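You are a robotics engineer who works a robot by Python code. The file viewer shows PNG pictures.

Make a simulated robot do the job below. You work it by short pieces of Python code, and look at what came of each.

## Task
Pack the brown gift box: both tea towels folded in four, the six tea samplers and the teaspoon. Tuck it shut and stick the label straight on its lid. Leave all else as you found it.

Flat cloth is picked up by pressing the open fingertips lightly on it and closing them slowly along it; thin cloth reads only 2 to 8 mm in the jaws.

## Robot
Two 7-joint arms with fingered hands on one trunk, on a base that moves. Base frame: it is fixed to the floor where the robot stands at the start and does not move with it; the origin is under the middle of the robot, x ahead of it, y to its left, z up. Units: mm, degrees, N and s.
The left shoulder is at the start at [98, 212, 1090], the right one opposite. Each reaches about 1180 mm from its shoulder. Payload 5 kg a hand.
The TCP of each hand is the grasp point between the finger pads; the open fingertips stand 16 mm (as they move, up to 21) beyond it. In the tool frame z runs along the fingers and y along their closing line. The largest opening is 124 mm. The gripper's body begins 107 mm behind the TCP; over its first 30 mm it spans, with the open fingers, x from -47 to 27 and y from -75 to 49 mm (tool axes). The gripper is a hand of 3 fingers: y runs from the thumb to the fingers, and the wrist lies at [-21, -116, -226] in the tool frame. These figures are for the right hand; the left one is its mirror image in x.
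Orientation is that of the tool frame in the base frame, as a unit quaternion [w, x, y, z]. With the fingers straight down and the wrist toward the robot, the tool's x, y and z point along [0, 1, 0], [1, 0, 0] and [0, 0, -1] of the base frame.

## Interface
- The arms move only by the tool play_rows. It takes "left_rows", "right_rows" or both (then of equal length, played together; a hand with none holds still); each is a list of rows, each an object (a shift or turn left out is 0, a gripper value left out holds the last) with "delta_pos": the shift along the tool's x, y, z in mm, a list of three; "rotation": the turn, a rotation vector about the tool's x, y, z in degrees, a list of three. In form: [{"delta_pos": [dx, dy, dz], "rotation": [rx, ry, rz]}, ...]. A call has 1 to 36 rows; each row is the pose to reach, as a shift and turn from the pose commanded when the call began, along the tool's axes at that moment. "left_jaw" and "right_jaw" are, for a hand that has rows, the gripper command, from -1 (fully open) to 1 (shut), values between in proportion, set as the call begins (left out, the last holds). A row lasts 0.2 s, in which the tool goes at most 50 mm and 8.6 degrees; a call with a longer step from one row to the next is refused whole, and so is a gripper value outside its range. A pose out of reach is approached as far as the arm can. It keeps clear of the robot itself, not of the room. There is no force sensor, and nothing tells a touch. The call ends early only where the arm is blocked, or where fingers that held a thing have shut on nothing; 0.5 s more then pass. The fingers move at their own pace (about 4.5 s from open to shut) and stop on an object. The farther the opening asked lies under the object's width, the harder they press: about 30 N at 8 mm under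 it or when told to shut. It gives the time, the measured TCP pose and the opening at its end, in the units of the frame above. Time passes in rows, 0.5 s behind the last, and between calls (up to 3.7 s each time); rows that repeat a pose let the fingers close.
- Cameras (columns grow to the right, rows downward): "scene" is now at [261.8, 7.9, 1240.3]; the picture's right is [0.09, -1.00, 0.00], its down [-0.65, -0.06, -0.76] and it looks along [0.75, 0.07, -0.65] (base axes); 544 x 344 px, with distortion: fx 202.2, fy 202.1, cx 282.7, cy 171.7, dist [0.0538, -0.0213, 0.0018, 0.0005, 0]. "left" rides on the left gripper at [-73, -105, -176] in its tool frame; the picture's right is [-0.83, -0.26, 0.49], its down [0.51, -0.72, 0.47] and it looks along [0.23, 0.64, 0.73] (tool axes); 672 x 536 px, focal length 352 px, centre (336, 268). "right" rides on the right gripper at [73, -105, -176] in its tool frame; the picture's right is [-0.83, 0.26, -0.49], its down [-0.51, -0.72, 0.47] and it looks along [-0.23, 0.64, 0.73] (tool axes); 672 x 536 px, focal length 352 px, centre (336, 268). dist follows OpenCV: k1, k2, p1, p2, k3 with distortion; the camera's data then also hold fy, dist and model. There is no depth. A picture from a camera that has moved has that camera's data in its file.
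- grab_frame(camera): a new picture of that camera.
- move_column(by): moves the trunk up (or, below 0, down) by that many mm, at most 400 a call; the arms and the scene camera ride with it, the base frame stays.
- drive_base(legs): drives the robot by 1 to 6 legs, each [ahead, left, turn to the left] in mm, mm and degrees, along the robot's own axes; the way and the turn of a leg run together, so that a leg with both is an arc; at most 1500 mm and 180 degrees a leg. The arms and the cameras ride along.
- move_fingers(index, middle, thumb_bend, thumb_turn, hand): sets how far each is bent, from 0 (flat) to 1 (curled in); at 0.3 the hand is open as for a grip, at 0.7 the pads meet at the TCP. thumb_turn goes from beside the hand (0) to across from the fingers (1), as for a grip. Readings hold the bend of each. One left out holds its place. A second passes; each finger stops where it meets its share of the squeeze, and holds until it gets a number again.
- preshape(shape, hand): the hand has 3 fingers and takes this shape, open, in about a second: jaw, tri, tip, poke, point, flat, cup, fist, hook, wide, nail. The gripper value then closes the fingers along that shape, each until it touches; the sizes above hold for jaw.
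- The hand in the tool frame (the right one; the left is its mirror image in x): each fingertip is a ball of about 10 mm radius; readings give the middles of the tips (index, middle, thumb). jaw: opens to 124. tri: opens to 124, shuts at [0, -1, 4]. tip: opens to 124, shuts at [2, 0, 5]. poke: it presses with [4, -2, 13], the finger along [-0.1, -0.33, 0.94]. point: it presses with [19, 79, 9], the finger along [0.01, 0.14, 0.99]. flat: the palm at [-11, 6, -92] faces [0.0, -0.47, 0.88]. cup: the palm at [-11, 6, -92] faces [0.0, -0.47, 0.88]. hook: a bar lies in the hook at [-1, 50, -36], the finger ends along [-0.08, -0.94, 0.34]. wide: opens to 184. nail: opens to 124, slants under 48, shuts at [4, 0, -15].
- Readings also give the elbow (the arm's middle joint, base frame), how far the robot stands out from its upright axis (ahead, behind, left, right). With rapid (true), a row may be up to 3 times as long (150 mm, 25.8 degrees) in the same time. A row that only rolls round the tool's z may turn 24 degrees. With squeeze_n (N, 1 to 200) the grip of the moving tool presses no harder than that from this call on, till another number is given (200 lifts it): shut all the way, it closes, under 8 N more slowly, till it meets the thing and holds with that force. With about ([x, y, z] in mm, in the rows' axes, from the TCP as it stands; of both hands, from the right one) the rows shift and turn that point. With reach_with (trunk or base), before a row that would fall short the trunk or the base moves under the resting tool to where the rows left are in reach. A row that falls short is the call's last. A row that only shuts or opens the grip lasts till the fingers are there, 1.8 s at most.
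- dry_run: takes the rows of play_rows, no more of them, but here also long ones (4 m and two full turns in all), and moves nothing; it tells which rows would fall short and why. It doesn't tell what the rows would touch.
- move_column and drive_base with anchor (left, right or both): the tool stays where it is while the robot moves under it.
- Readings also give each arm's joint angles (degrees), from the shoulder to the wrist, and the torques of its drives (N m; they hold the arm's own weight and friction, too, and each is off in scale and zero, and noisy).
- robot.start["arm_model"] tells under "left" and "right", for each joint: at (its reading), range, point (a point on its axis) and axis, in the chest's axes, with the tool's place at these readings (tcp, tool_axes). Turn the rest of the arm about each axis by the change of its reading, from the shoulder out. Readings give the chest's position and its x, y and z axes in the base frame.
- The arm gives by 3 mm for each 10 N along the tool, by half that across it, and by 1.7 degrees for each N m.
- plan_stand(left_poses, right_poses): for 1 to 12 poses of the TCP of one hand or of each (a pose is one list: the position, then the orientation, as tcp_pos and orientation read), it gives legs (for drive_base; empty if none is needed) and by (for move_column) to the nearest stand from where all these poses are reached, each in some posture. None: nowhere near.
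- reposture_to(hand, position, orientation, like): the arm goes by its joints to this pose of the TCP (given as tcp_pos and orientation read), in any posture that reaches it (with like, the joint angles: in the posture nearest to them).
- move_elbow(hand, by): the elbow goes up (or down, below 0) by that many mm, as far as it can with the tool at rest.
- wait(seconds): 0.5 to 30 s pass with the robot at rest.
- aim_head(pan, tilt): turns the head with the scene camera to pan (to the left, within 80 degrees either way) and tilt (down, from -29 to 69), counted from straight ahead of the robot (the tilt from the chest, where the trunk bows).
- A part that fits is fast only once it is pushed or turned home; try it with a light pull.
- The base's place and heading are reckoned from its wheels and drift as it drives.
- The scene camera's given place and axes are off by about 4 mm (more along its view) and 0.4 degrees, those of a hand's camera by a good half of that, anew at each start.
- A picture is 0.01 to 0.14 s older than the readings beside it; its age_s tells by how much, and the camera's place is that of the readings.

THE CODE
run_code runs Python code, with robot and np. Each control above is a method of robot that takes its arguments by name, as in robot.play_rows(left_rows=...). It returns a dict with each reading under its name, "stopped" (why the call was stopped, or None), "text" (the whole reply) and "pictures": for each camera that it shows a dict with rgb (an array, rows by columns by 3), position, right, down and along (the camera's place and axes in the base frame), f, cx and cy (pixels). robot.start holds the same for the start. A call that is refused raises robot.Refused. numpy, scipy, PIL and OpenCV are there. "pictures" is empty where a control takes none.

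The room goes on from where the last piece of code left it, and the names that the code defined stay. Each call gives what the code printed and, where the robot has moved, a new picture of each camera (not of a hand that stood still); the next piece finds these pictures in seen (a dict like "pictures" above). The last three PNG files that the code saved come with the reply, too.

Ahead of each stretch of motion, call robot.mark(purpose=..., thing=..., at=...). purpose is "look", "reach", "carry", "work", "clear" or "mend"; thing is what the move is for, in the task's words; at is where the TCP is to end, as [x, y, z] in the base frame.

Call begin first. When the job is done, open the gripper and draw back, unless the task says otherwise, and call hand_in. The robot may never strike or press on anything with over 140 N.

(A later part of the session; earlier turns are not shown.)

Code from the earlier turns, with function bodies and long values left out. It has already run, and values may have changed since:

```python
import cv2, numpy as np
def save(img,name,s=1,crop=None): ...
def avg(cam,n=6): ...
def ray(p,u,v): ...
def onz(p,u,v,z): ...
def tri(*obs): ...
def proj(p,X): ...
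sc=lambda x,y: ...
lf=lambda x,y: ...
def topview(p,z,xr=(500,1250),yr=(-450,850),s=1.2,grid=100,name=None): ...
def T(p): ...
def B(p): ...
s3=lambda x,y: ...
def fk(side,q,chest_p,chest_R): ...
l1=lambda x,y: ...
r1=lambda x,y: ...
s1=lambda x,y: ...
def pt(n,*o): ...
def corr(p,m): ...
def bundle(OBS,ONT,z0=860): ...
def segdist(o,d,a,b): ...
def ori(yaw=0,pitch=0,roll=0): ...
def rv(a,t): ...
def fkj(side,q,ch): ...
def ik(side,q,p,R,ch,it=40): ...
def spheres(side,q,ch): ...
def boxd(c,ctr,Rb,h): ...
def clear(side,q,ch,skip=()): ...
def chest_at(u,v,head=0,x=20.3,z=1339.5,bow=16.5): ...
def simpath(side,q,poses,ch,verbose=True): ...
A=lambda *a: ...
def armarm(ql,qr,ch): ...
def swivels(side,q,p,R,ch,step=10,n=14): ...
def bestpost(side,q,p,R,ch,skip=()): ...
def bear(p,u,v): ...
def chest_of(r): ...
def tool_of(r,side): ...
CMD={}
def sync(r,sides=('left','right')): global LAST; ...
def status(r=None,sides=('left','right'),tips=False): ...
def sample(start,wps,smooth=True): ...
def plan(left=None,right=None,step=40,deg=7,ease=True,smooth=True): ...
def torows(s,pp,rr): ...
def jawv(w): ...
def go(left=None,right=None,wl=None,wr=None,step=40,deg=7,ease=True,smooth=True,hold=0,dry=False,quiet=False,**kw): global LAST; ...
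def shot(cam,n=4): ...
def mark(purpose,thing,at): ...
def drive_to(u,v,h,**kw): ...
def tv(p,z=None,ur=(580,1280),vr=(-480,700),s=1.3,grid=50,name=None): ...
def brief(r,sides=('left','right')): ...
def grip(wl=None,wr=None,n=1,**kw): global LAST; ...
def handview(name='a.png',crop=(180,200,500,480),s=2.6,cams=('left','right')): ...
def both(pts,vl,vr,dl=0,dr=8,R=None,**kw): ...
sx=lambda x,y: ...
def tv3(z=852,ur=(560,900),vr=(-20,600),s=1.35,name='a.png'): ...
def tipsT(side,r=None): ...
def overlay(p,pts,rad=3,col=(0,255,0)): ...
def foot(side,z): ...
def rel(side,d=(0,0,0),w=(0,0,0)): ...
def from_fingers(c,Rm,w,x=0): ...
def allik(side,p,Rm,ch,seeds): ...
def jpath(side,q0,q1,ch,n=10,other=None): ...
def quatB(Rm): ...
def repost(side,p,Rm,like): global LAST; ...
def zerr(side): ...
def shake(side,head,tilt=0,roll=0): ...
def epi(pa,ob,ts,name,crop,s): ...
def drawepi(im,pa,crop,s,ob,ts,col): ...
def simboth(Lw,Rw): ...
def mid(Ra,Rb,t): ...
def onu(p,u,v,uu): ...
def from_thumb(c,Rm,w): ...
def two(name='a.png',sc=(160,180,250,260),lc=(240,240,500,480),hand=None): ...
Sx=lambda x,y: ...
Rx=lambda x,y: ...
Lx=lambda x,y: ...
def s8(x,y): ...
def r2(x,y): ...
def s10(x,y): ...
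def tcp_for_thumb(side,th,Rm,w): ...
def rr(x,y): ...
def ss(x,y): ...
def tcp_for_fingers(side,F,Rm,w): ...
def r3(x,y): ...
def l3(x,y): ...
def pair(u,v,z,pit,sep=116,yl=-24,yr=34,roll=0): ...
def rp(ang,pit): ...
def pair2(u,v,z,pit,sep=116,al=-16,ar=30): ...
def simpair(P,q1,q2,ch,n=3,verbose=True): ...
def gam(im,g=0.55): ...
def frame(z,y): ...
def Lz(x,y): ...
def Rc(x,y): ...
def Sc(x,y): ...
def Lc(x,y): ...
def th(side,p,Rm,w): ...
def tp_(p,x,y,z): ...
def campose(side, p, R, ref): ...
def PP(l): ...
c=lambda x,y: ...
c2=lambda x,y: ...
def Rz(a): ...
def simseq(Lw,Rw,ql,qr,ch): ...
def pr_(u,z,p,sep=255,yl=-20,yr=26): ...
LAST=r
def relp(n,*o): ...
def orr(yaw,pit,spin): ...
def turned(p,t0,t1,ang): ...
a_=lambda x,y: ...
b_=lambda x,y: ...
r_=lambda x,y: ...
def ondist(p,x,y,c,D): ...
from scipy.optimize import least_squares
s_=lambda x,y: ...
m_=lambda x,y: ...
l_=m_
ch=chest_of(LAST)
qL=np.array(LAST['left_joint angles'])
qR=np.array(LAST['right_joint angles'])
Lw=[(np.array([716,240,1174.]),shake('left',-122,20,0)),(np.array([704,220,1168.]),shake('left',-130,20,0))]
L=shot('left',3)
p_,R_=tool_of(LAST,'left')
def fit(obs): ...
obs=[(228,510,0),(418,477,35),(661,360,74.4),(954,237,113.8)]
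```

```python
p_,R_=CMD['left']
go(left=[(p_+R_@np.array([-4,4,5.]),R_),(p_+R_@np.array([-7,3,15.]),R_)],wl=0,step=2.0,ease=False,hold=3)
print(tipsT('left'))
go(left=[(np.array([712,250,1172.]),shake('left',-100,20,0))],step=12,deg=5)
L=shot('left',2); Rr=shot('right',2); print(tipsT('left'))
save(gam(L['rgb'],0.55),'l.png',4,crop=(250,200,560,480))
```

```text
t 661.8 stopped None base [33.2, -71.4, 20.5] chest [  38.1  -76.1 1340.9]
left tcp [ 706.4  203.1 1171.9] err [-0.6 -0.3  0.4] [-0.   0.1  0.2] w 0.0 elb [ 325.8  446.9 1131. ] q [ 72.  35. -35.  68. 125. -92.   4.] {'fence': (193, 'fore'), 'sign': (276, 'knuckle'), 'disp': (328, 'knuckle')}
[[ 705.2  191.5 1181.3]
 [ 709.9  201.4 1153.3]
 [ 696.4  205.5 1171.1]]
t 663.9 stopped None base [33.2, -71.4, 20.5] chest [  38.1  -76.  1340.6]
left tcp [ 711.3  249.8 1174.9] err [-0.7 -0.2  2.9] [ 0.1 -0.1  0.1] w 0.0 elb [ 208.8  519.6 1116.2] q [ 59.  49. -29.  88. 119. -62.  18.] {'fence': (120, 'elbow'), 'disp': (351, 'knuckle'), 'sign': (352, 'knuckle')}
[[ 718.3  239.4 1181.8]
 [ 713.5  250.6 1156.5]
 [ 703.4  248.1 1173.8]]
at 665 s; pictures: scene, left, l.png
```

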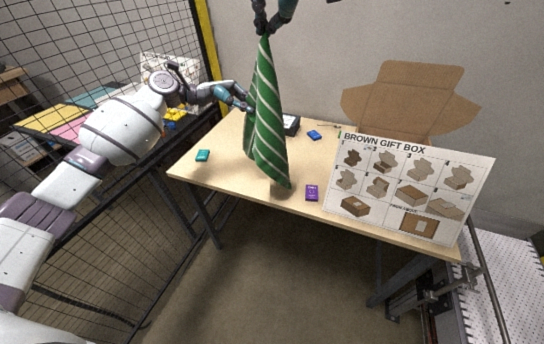

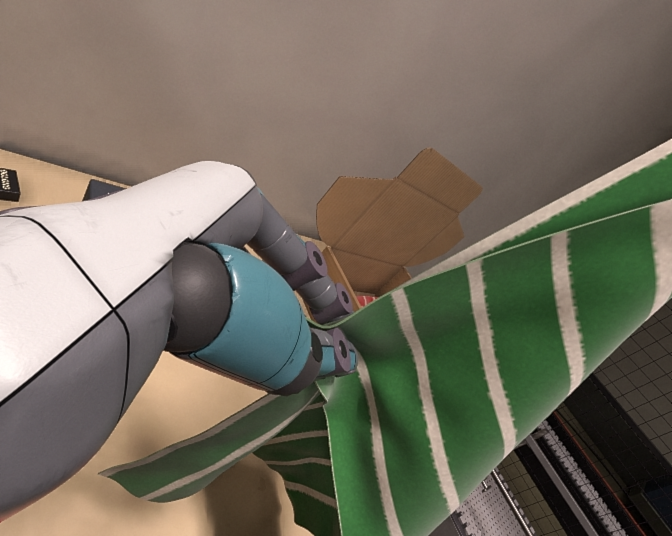

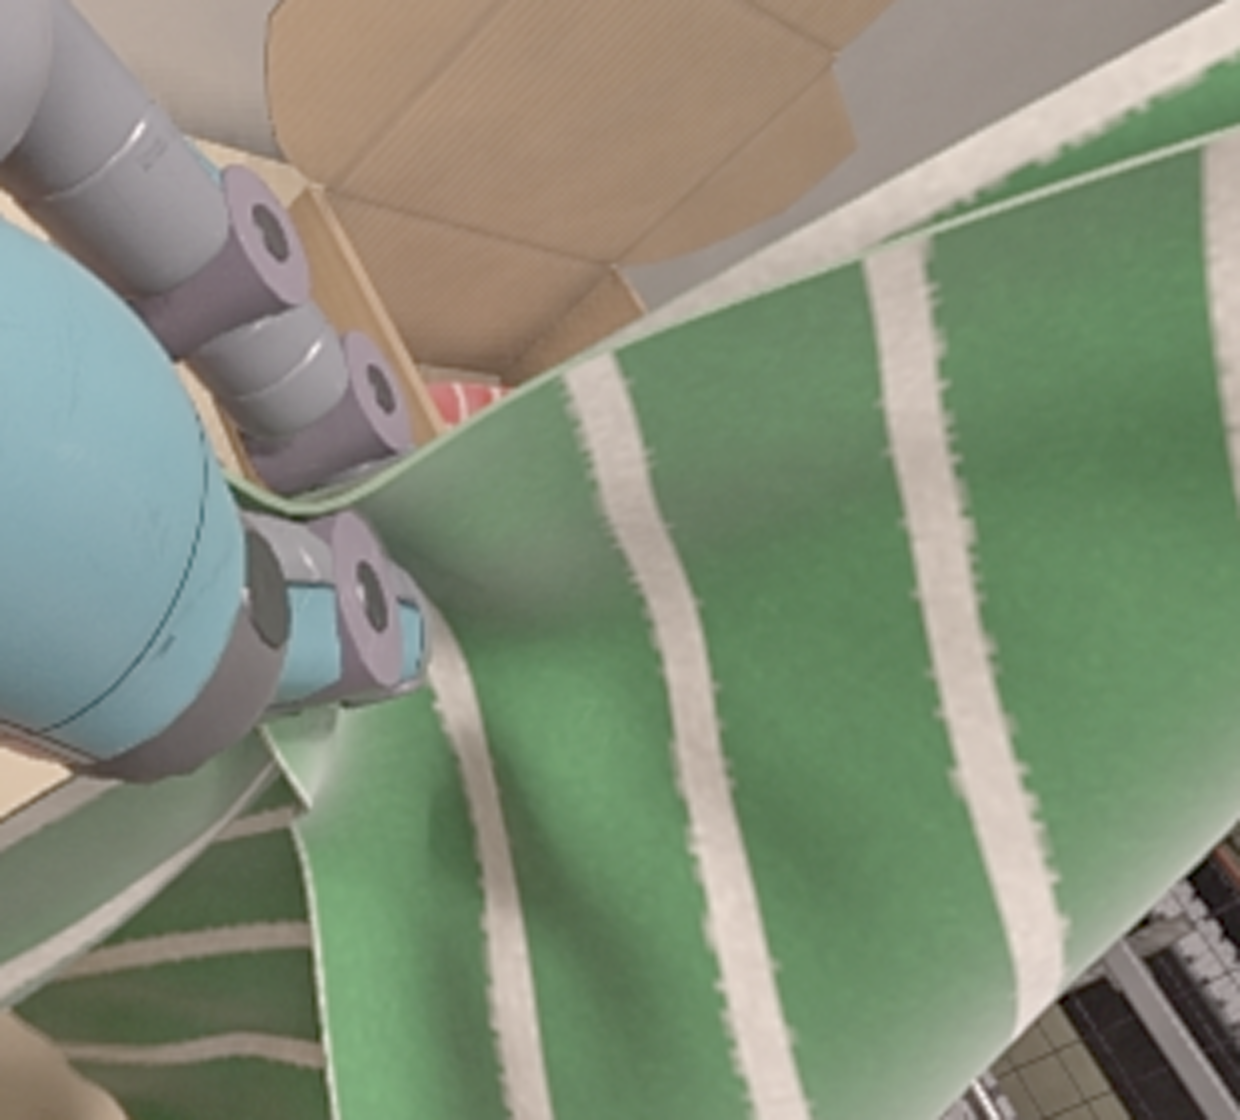

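```python
ch=chest_of(LAST); qL=np.array(LAST['left_joint angles']); qR=np.array(LAST['right_joint angles'])
Le=ori(-22,32,-12); Re=ori(22,32,12); L0_=CMD['left'][1]; R0_=CMD['right'][1]
Lw=[(np.array([704,300,1205.]),mid(L0_,Le,0.3)),(np.array([696,345,1272.]),mid(L0_,Le,0.65)),(np.array([690,356,1350.]),Le)]
Rw=[(np.array([690,155,1378.]),mid(R0_,Re,0.35)),(np.array([690,126,1360.]),mid(R0_,Re,0.7)),(np.array([690,112,1350.]),Re)]
simseq(Lw,Rw,qL,qR,ch); print([round(np.linalg.norm(a[0]-b[0])) for a,b in zip(Lw,Rw)])
mark('work','green tea towel: spread it',Lw[-1][0])
go(left=Lw,right=Rw,step=22,deg=5)
```

```text
[ 704.  300. 1205.] e 0 [ 61  54 -27  91 113 -61  10] ('fence', (94, 'elbow')) | [ 690.  155. 1378.] e 0 [ 138   35 -108  112   51  -24   63] ('sign', (331, 'thumb')) (256, 'knuckle', 'knuckle')
[ 696.  345. 1272.] e 0 [ 65  60 -25  96 105 -59   2] ('fence', (70, 'elbow')) | [ 690.  126. 1360.] e 0 [ 132   38 -101  119   41  -44   82] ('sign', (318, 'thumb')) (250, 'knuckle', 'knuckle')
[ 690.  356. 1350.] e 0 [ 70  63 -24 103  95 -57  -2] ('fence', (58, 'elbow')) | [ 690.  112. 1350.] e 0 [131  36 -99 121  40 -60  95] ('sign', (316, 'thumb')) (239, 'knuckle', 'knuckle')
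[226, 236, 244]
t 668.0 stopped None base [33.2, -71.5, 20.5] chest [  37.9  -76.8 1341.1]
left tcp [ 689.1  349.6 1349.1] err [-0.9 -6.4 -0.9] [-0.2  0.1 -0.1] w 0.0 elb [ 161.8  580.4 1222.1] q [ 70.  62. -24. 104.  94. -57.  -2.] {'fence': (60, 'elbow'), 'sign': (509, 'knuckle'), 'flaps': (573, 'knuckle')}
right tcp [ 688.2  115.  1349.6] err [-1.8  3.  -0.4] [ 0.7 -0.   0.3] w 0.0 elb [ 509.  -472.  1474.9] q [127.  36. -95. 122.  39. -62.  93.] {'sign': (318, 'thumb'), 'lid': (442, 'knuckle'), 'flaps': (449, 'knuckle')}
at 668 s; pictures: scene, right, left
```

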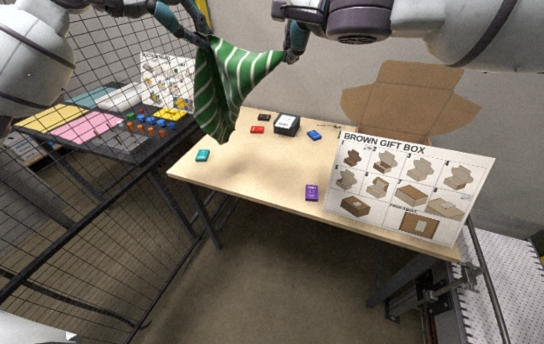

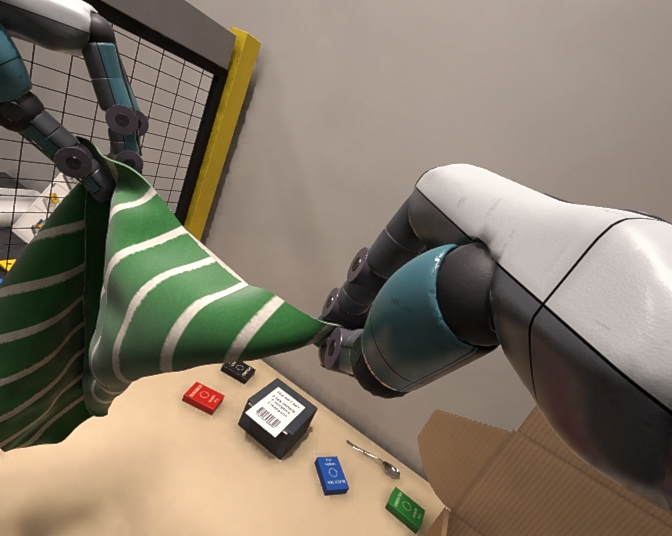

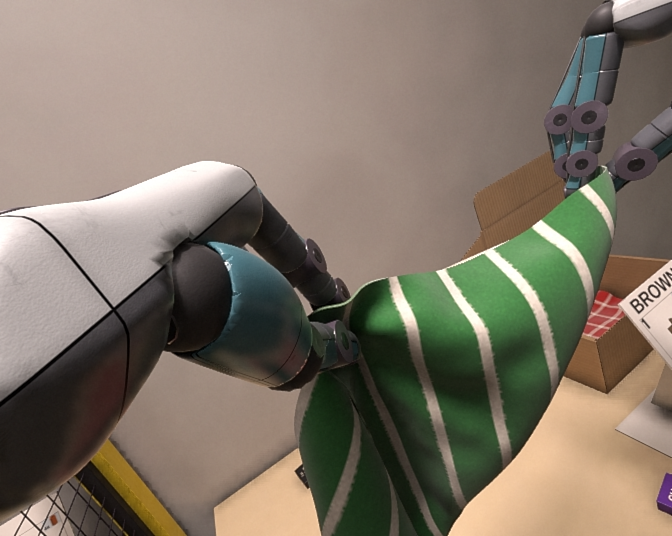

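```python
S=shot('scene',3); Rr=shot('right',3); L=shot('left',3)
save(S['rgb'],'s.png',5,crop=(150,0,380,220)); save(gam(Rr['rgb'],0.6),'r.png',2); save(gam(L['rgb'],0.6),'l.png',2)
```

```text
at 673 s; pictures: s.png, r.png, l.png
```

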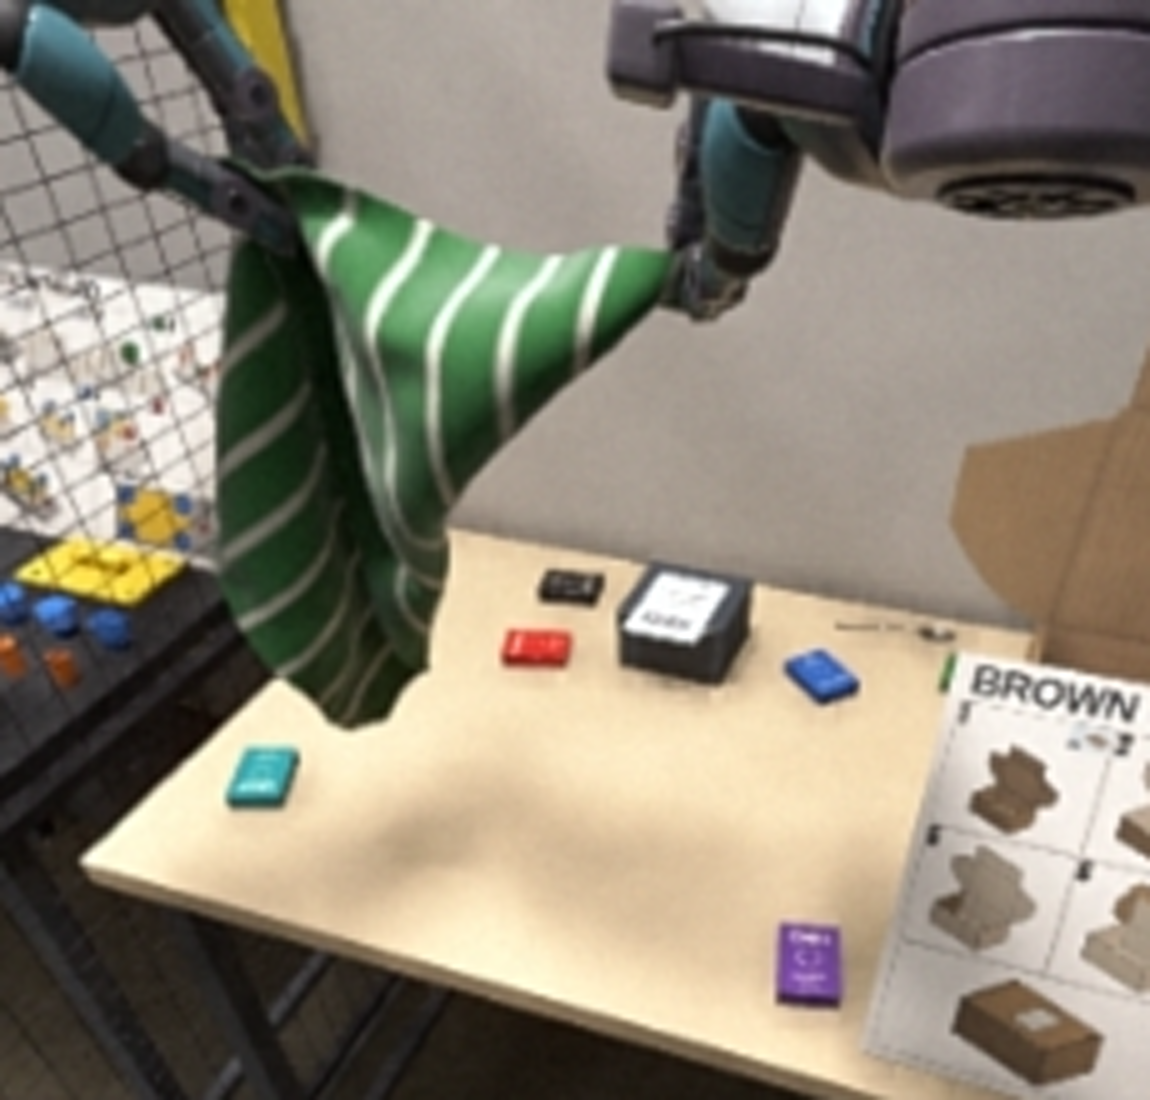

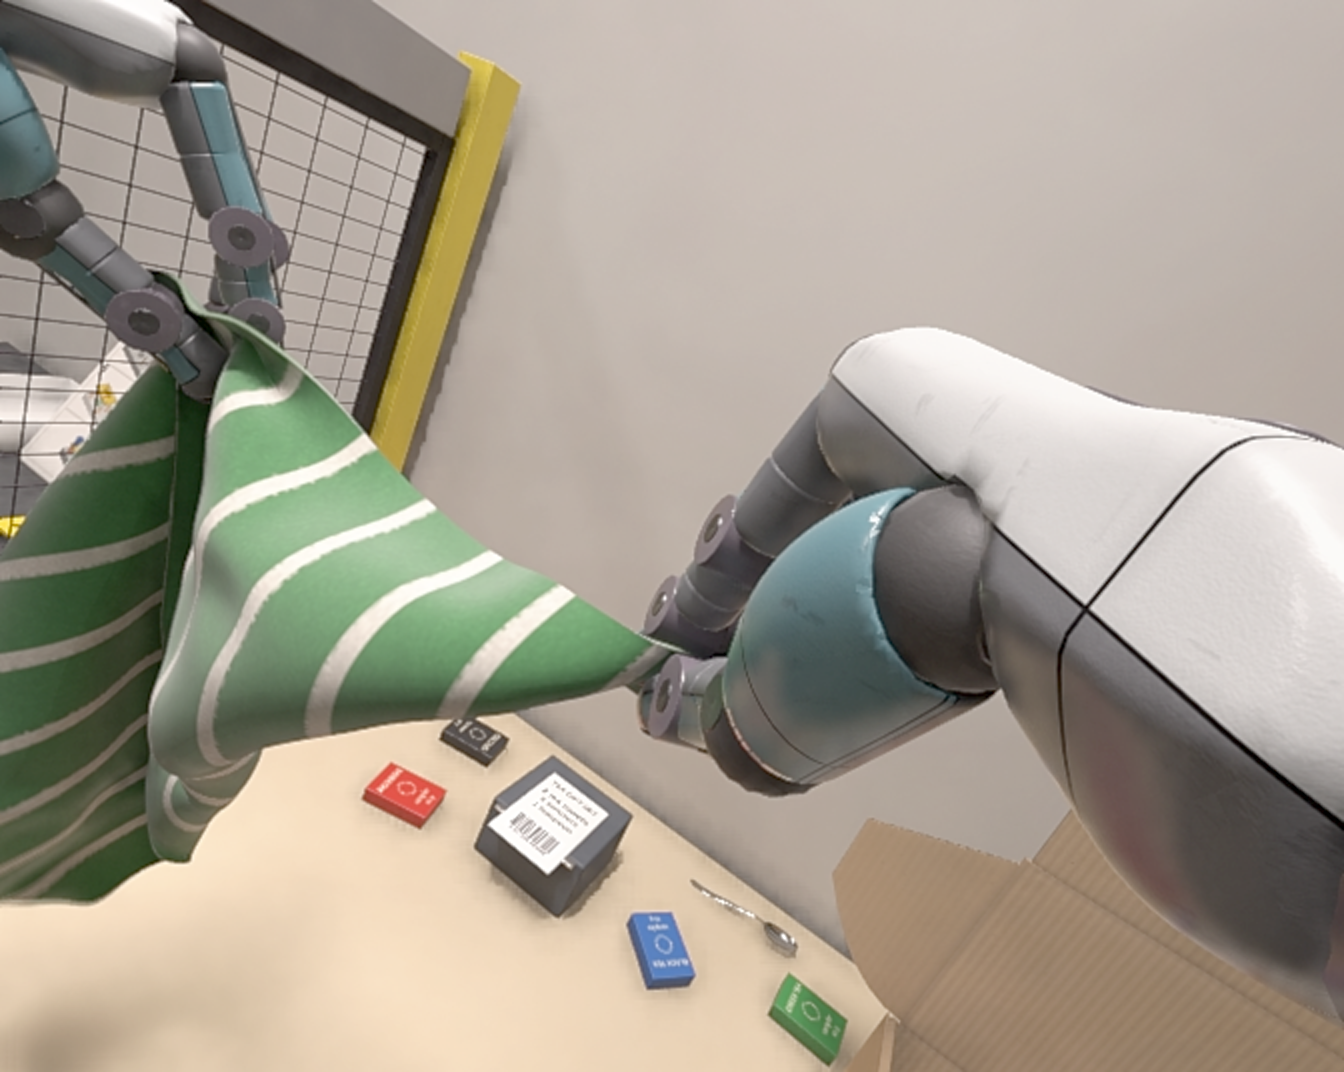

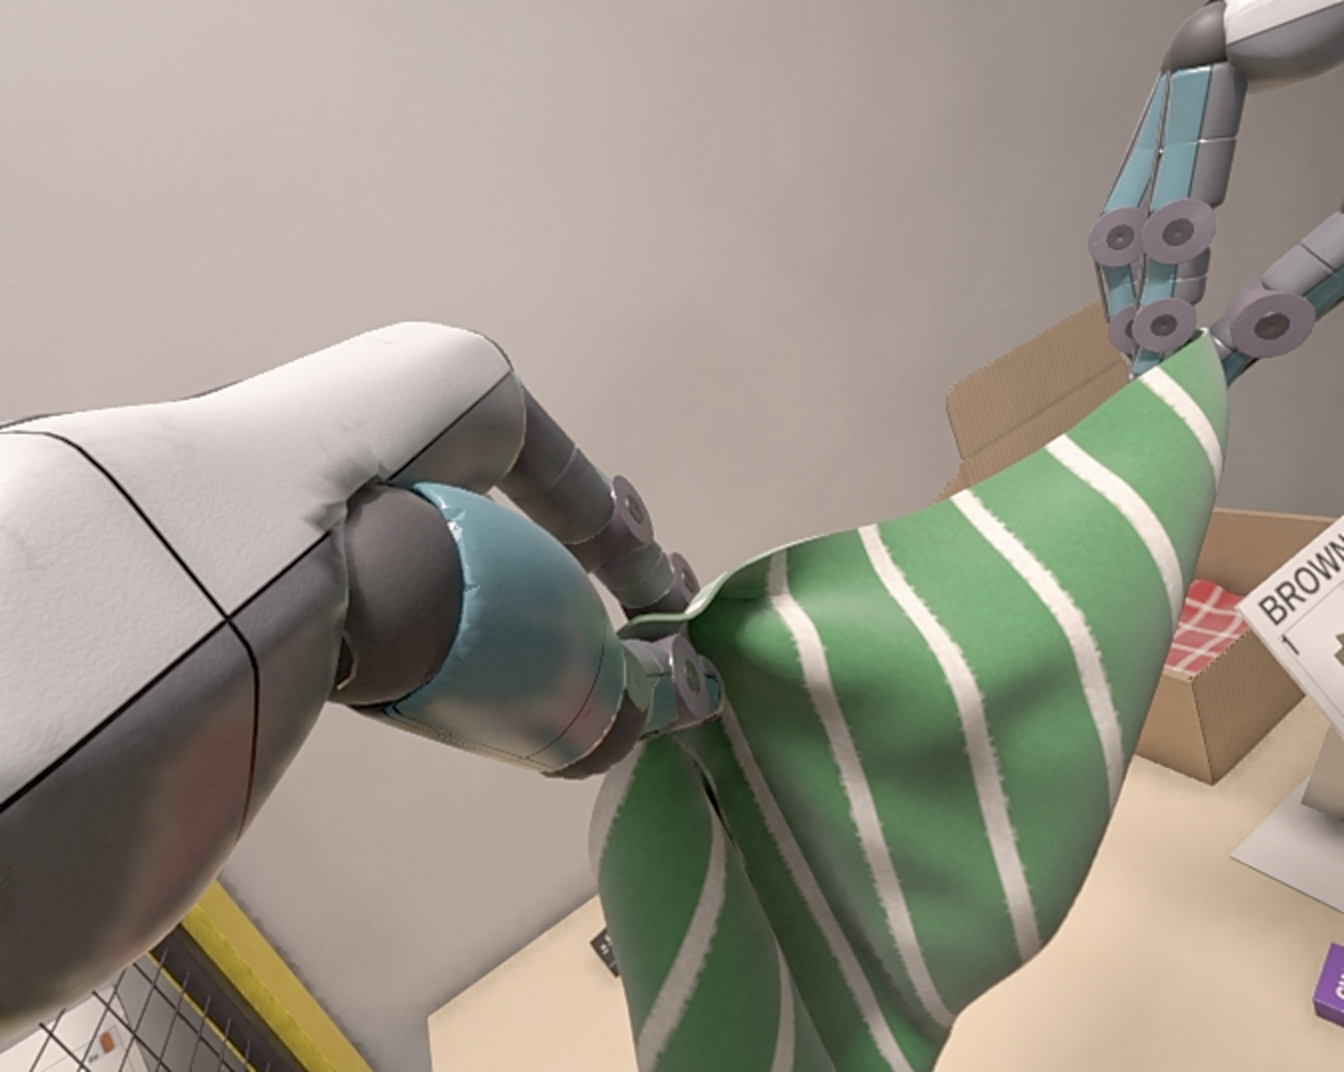

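```python
ch=chest_of(LAST); qL=np.array(LAST['left_joint angles']); qR=np.array(LAST['right_joint angles'])
Le=shake('left',-112,20,0); Re=ori(85,32,-16); L0_=CMD['left'][1]; R0_=CMD['right'][1]
Lw=[(np.array([696,332,1275.]),mid(L0_,Le,0.33)),(np.array([702,292,1212.]),mid(L0_,Le,0.68)),(np.array([706,240,1182.]),Le)]
Rw=[(np.array([690,130,1360.]),mid(R0_,Re,0.3)),(np.array([690,155,1378.]),mid(R0_,Re,0.65)),(np.array([690,180,1400.]),Re)]
simseq(Lw,Rw,qL,qR,ch); print([round(np.linalg.norm(a[0]-b[0])) for a,b in zip(Lw,Rw)])
mark('mend','green tea towel: free the caught edge',Lw[-1][0])
go(left=Lw,right=Rw,step=22,deg=5.5)
L=shot('left',2); S=shot('scene',2)
save(gam(L['rgb'],0.6),'l.png',2); save(S['rgb'],'s.png',7,crop=(200,10,330,200))
```

```text
[ 696.  332. 1275.] e 0 [ 67  58 -26  95 106 -63   0] ('fence', (77, 'elbow')) | [ 690.  130. 1360.] e 0 [128  38 -97 119  42 -47  78] ('sign', (319, 'thumb')) (230, 'knuckle', 'knuckle')
[ 702.  292. 1212.] e 0 [ 65  51 -29  86 115 -70   4] ('fence', (107, 'elbow')) | [ 690.  155. 1378.] e 0 [ 134   36 -102  112   54  -28   57] ('sign', (331, 'thumb')) (241, 'knuckle', 'knuckle')
[ 706.  240. 1182.] e 0 [ 65  44 -31  80 123 -75  12] ('fence', (141, 'elbow')) | [ 690.  180. 1400.] e 0 [ 142   32 -112  104  108  -12   -3] ('sign', (351, 'thumb')) (247, 'cam', 'knuckle')
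[219, 216, 227]
t 676.6 stopped None base [33.3, -71.4, 20.5] chest [  38.7  -76.6 1341.3]
left tcp [ 707.1  239.  1181.3] err [ 1.1 -1.  -0.7] [0.1 0.1 0.1] w 0.0 elb [ 254.3  497.2 1122. ] q [ 64.  44. -31.  80. 122. -75.  12.] {'fence': (142, 'elbow'), 'sign': (333, 'knuckle'), 'disp': (347, 'knuckle')}
right tcp [ 690.1  178.9 1399.1] err [ 0.1 -1.1 -0.9] [0.3 0.2 0. ] w 0.0 elb [ 483.8 -450.5 1551.8] q [ 139.   33. -108.  104.  103.  -14.    0.] {'sign': (349, 'thumb'), 'lid': (466, 'wrist'), 'flaps': (476, 'thumb')}
at 677 s; pictures: scene, right, left, l.png, s.png
```

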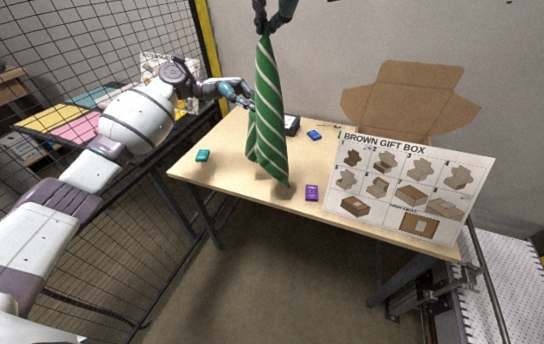

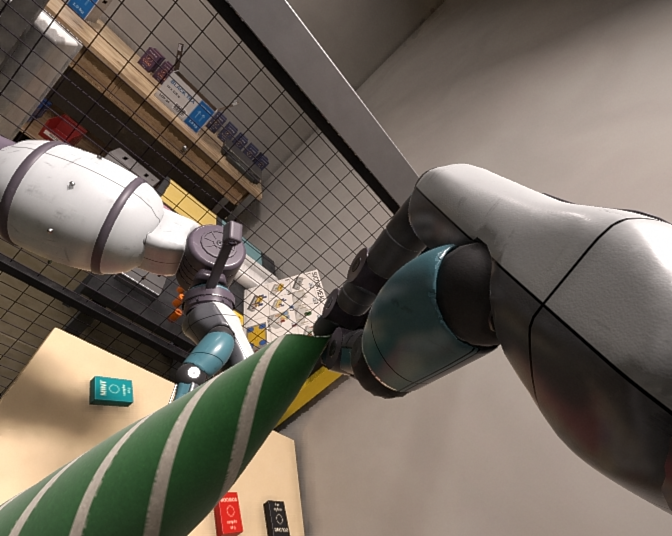

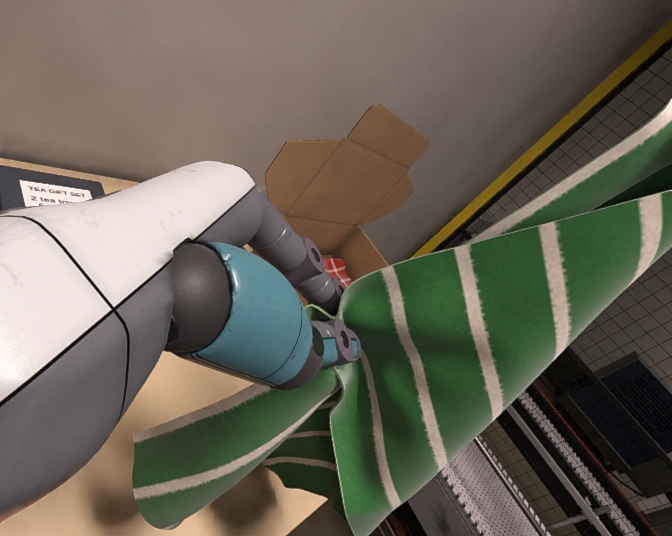

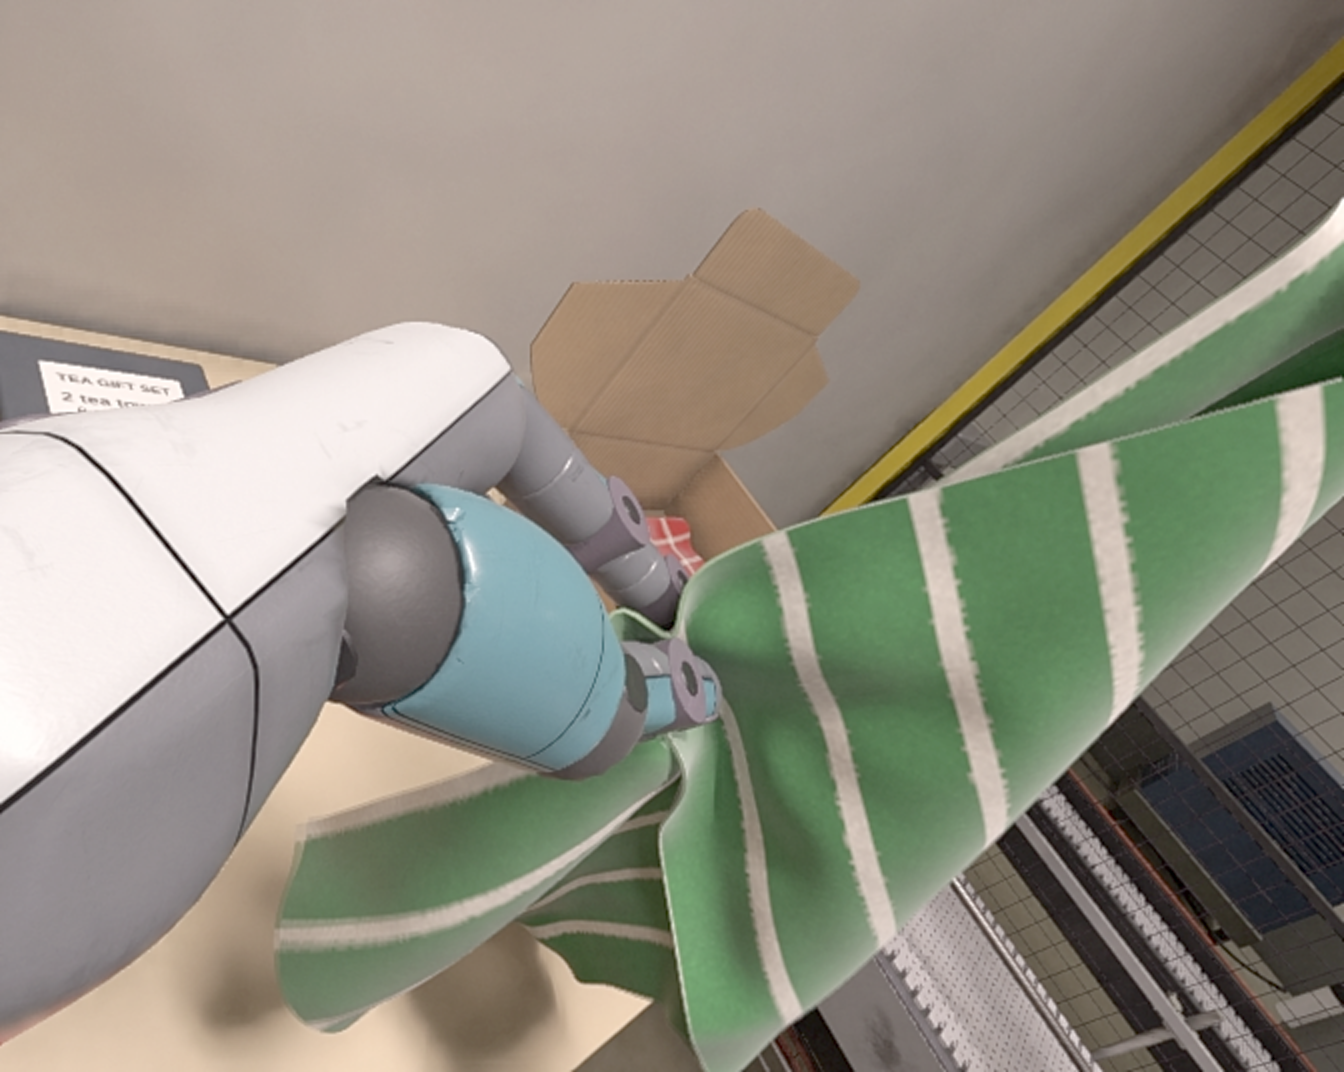

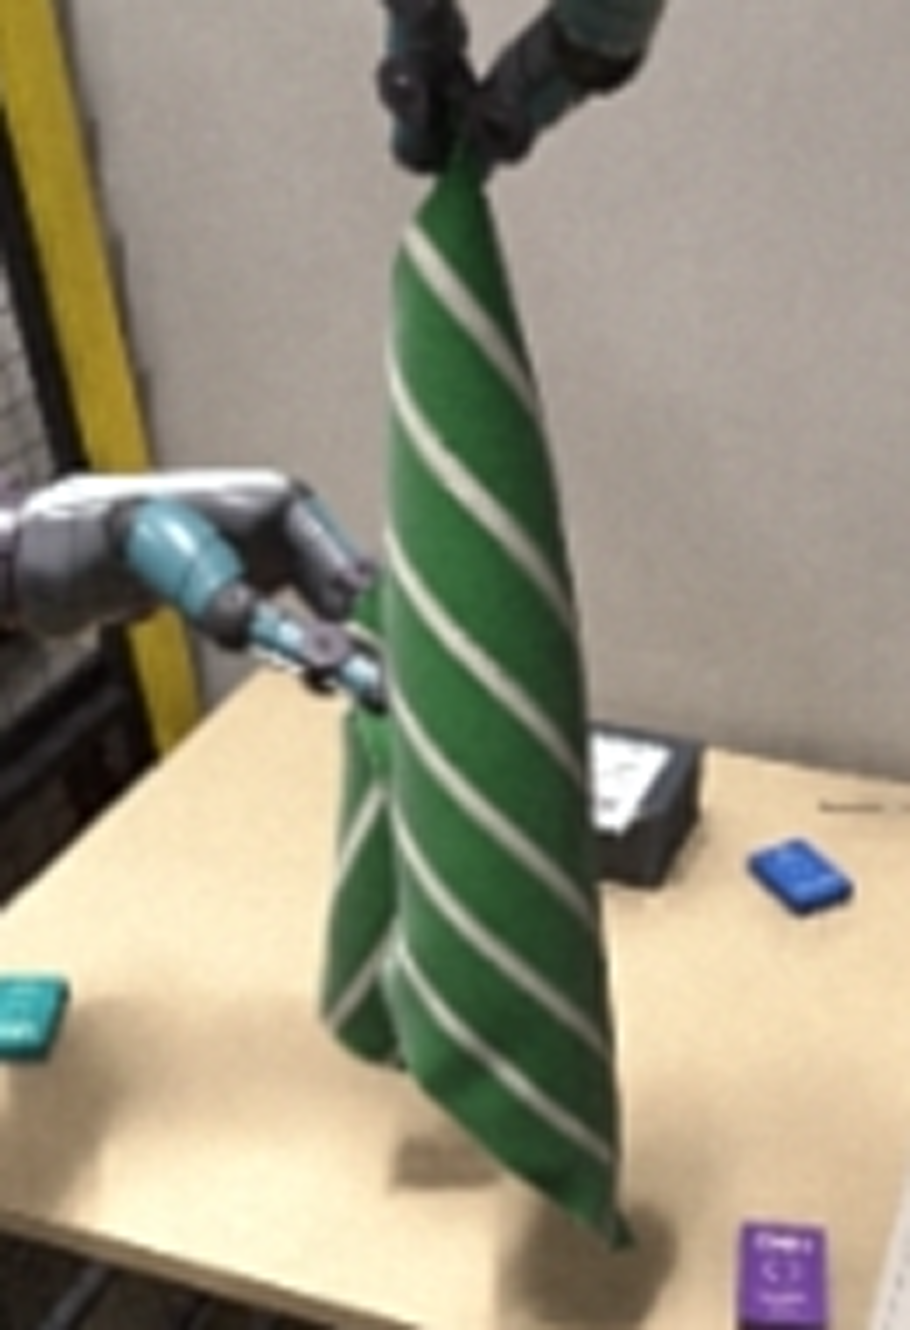

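```python
go(left=[(np.array([722,240,1174.]),shake('left',-118,20,0))],wl=62,step=2.2,ease=False)
```

```text
t 681.1 stopped None base [33.2, -71.4, 20.5] chest [  37.8  -76.1 1341.3]
left tcp [ 722.3  239.5 1174.2] err [ 0.3 -0.5  0.2] [-0.1  0.2  0.2] w 61.4 elb [ 291.4  474.5 1128. ] q [ 69.  40. -33.  71. 123. -83.   7.] {'fence': (157, 'fore'), 'sign': (325, 'knuckle'), 'disp': (328, 'knuckle')}
at 681 s; pictures: scene, left
```

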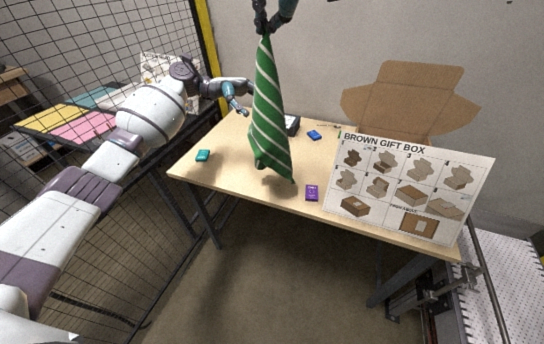

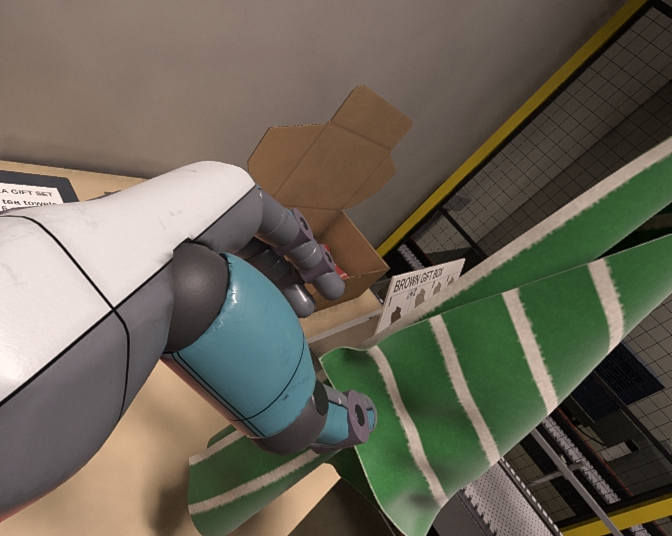

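```python
L=shot('left',3); S=shot('scene',4); print(tipsT('left'))
save(gam(L['rgb'],0.55),'l.png',4,crop=(250,200,560,480)); save(S['rgb'],'s.png',16,crop=(215,80,275,140)); save(gam(L['rgb'],0.6),'l2.png',2)
```

```text
[[ 754.7  214.  1179.4]
 [ 758.7  221.9 1157.4]
 [ 683.8  255.9 1173.6]]
at 684 s; pictures: l.png, s.png, l2.png
```

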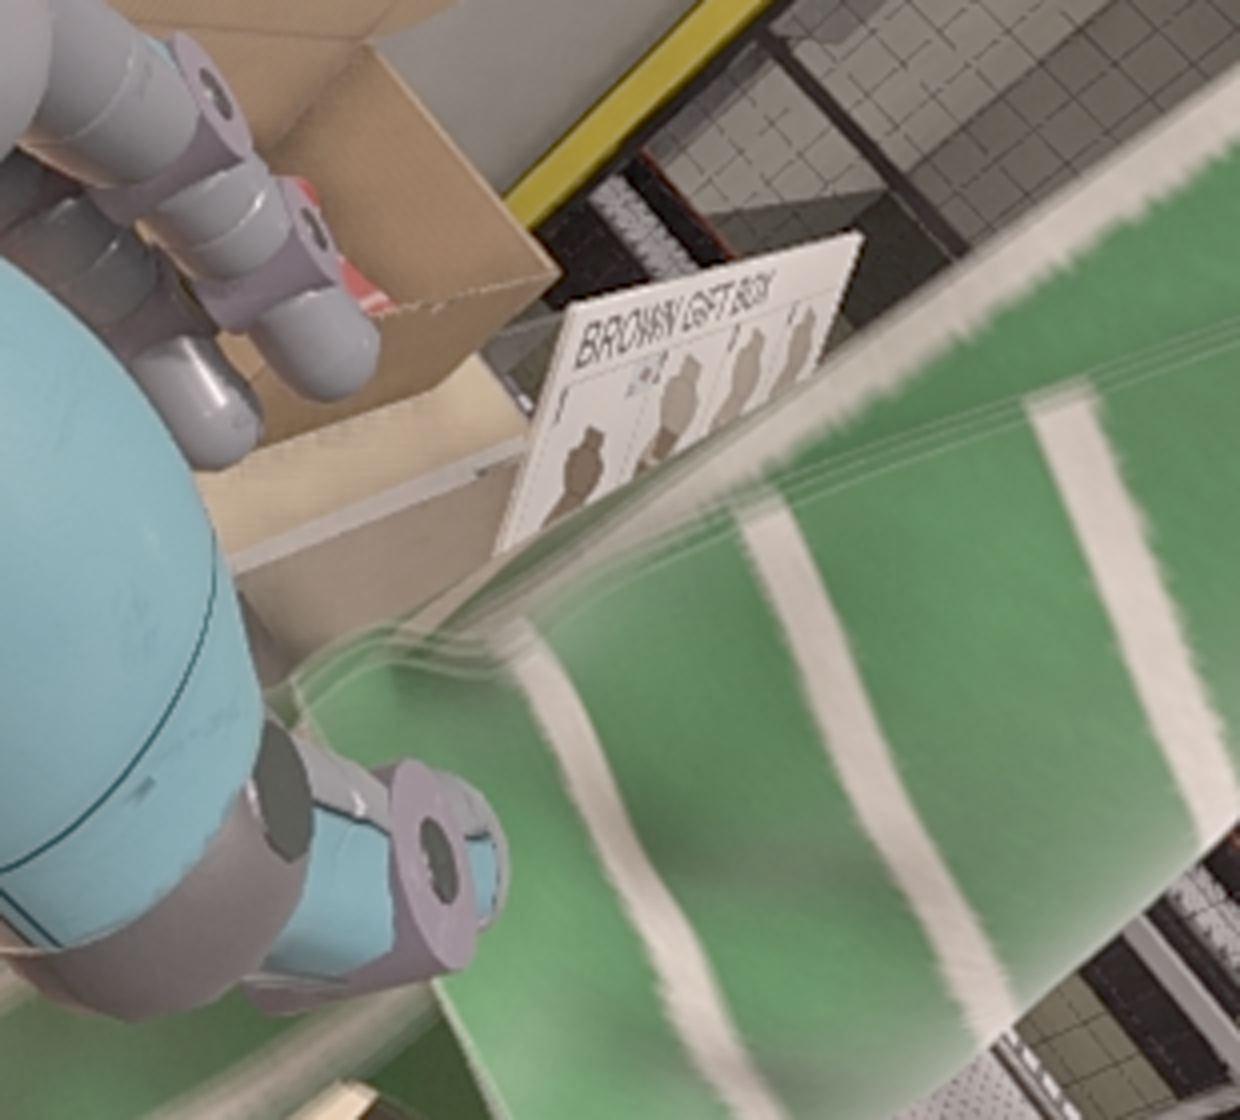

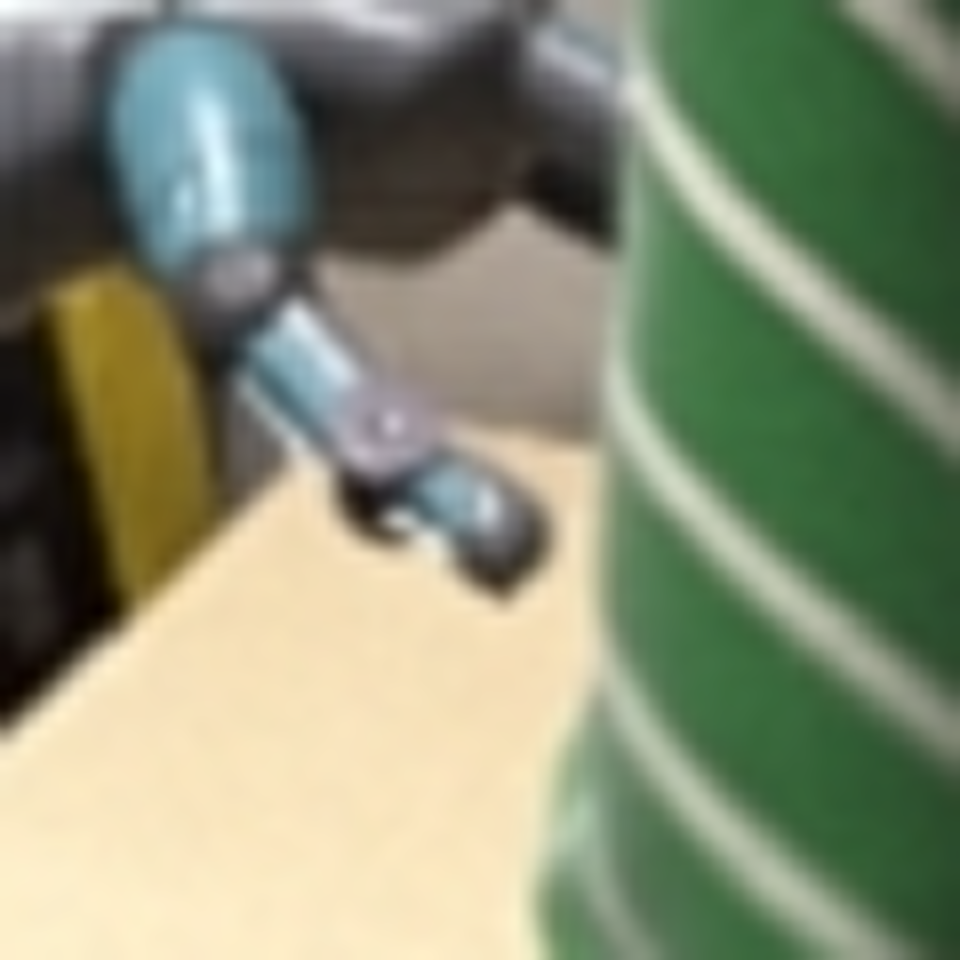

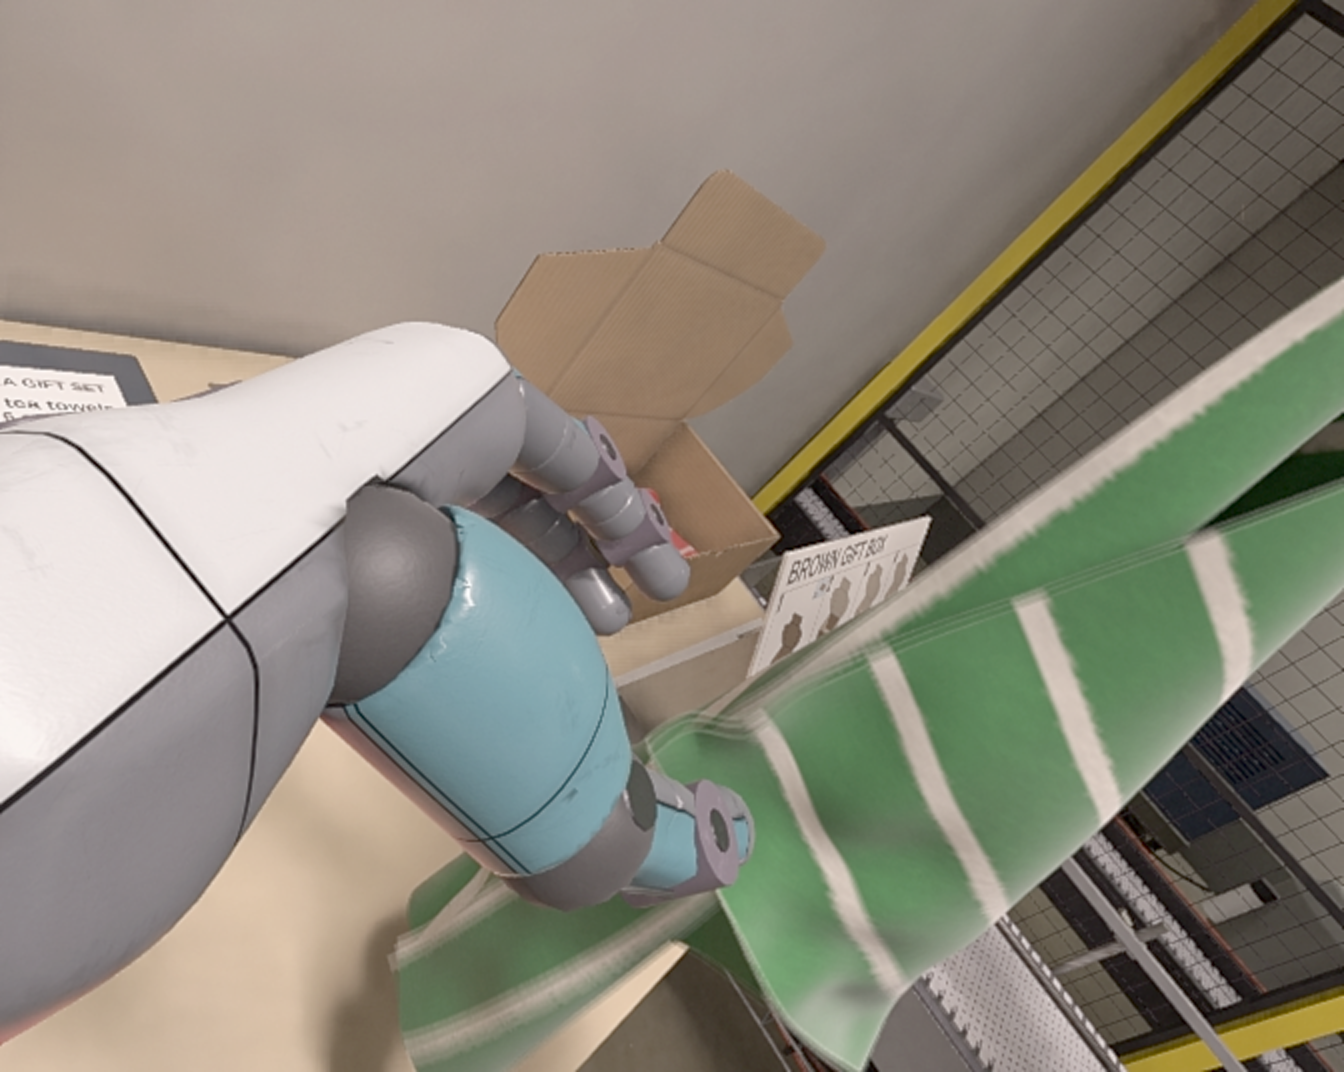

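```python
L=shot('left',1); L2=shot('left',1)
print(np.abs(L['rgb'].astype(int)-L2['rgb']).mean())
save(gam(L2['rgb'],0.55),'l.png',4,crop=(250,200,560,480))
```

```text
8.317194718372424
at 687 s; pictures: l.png
```

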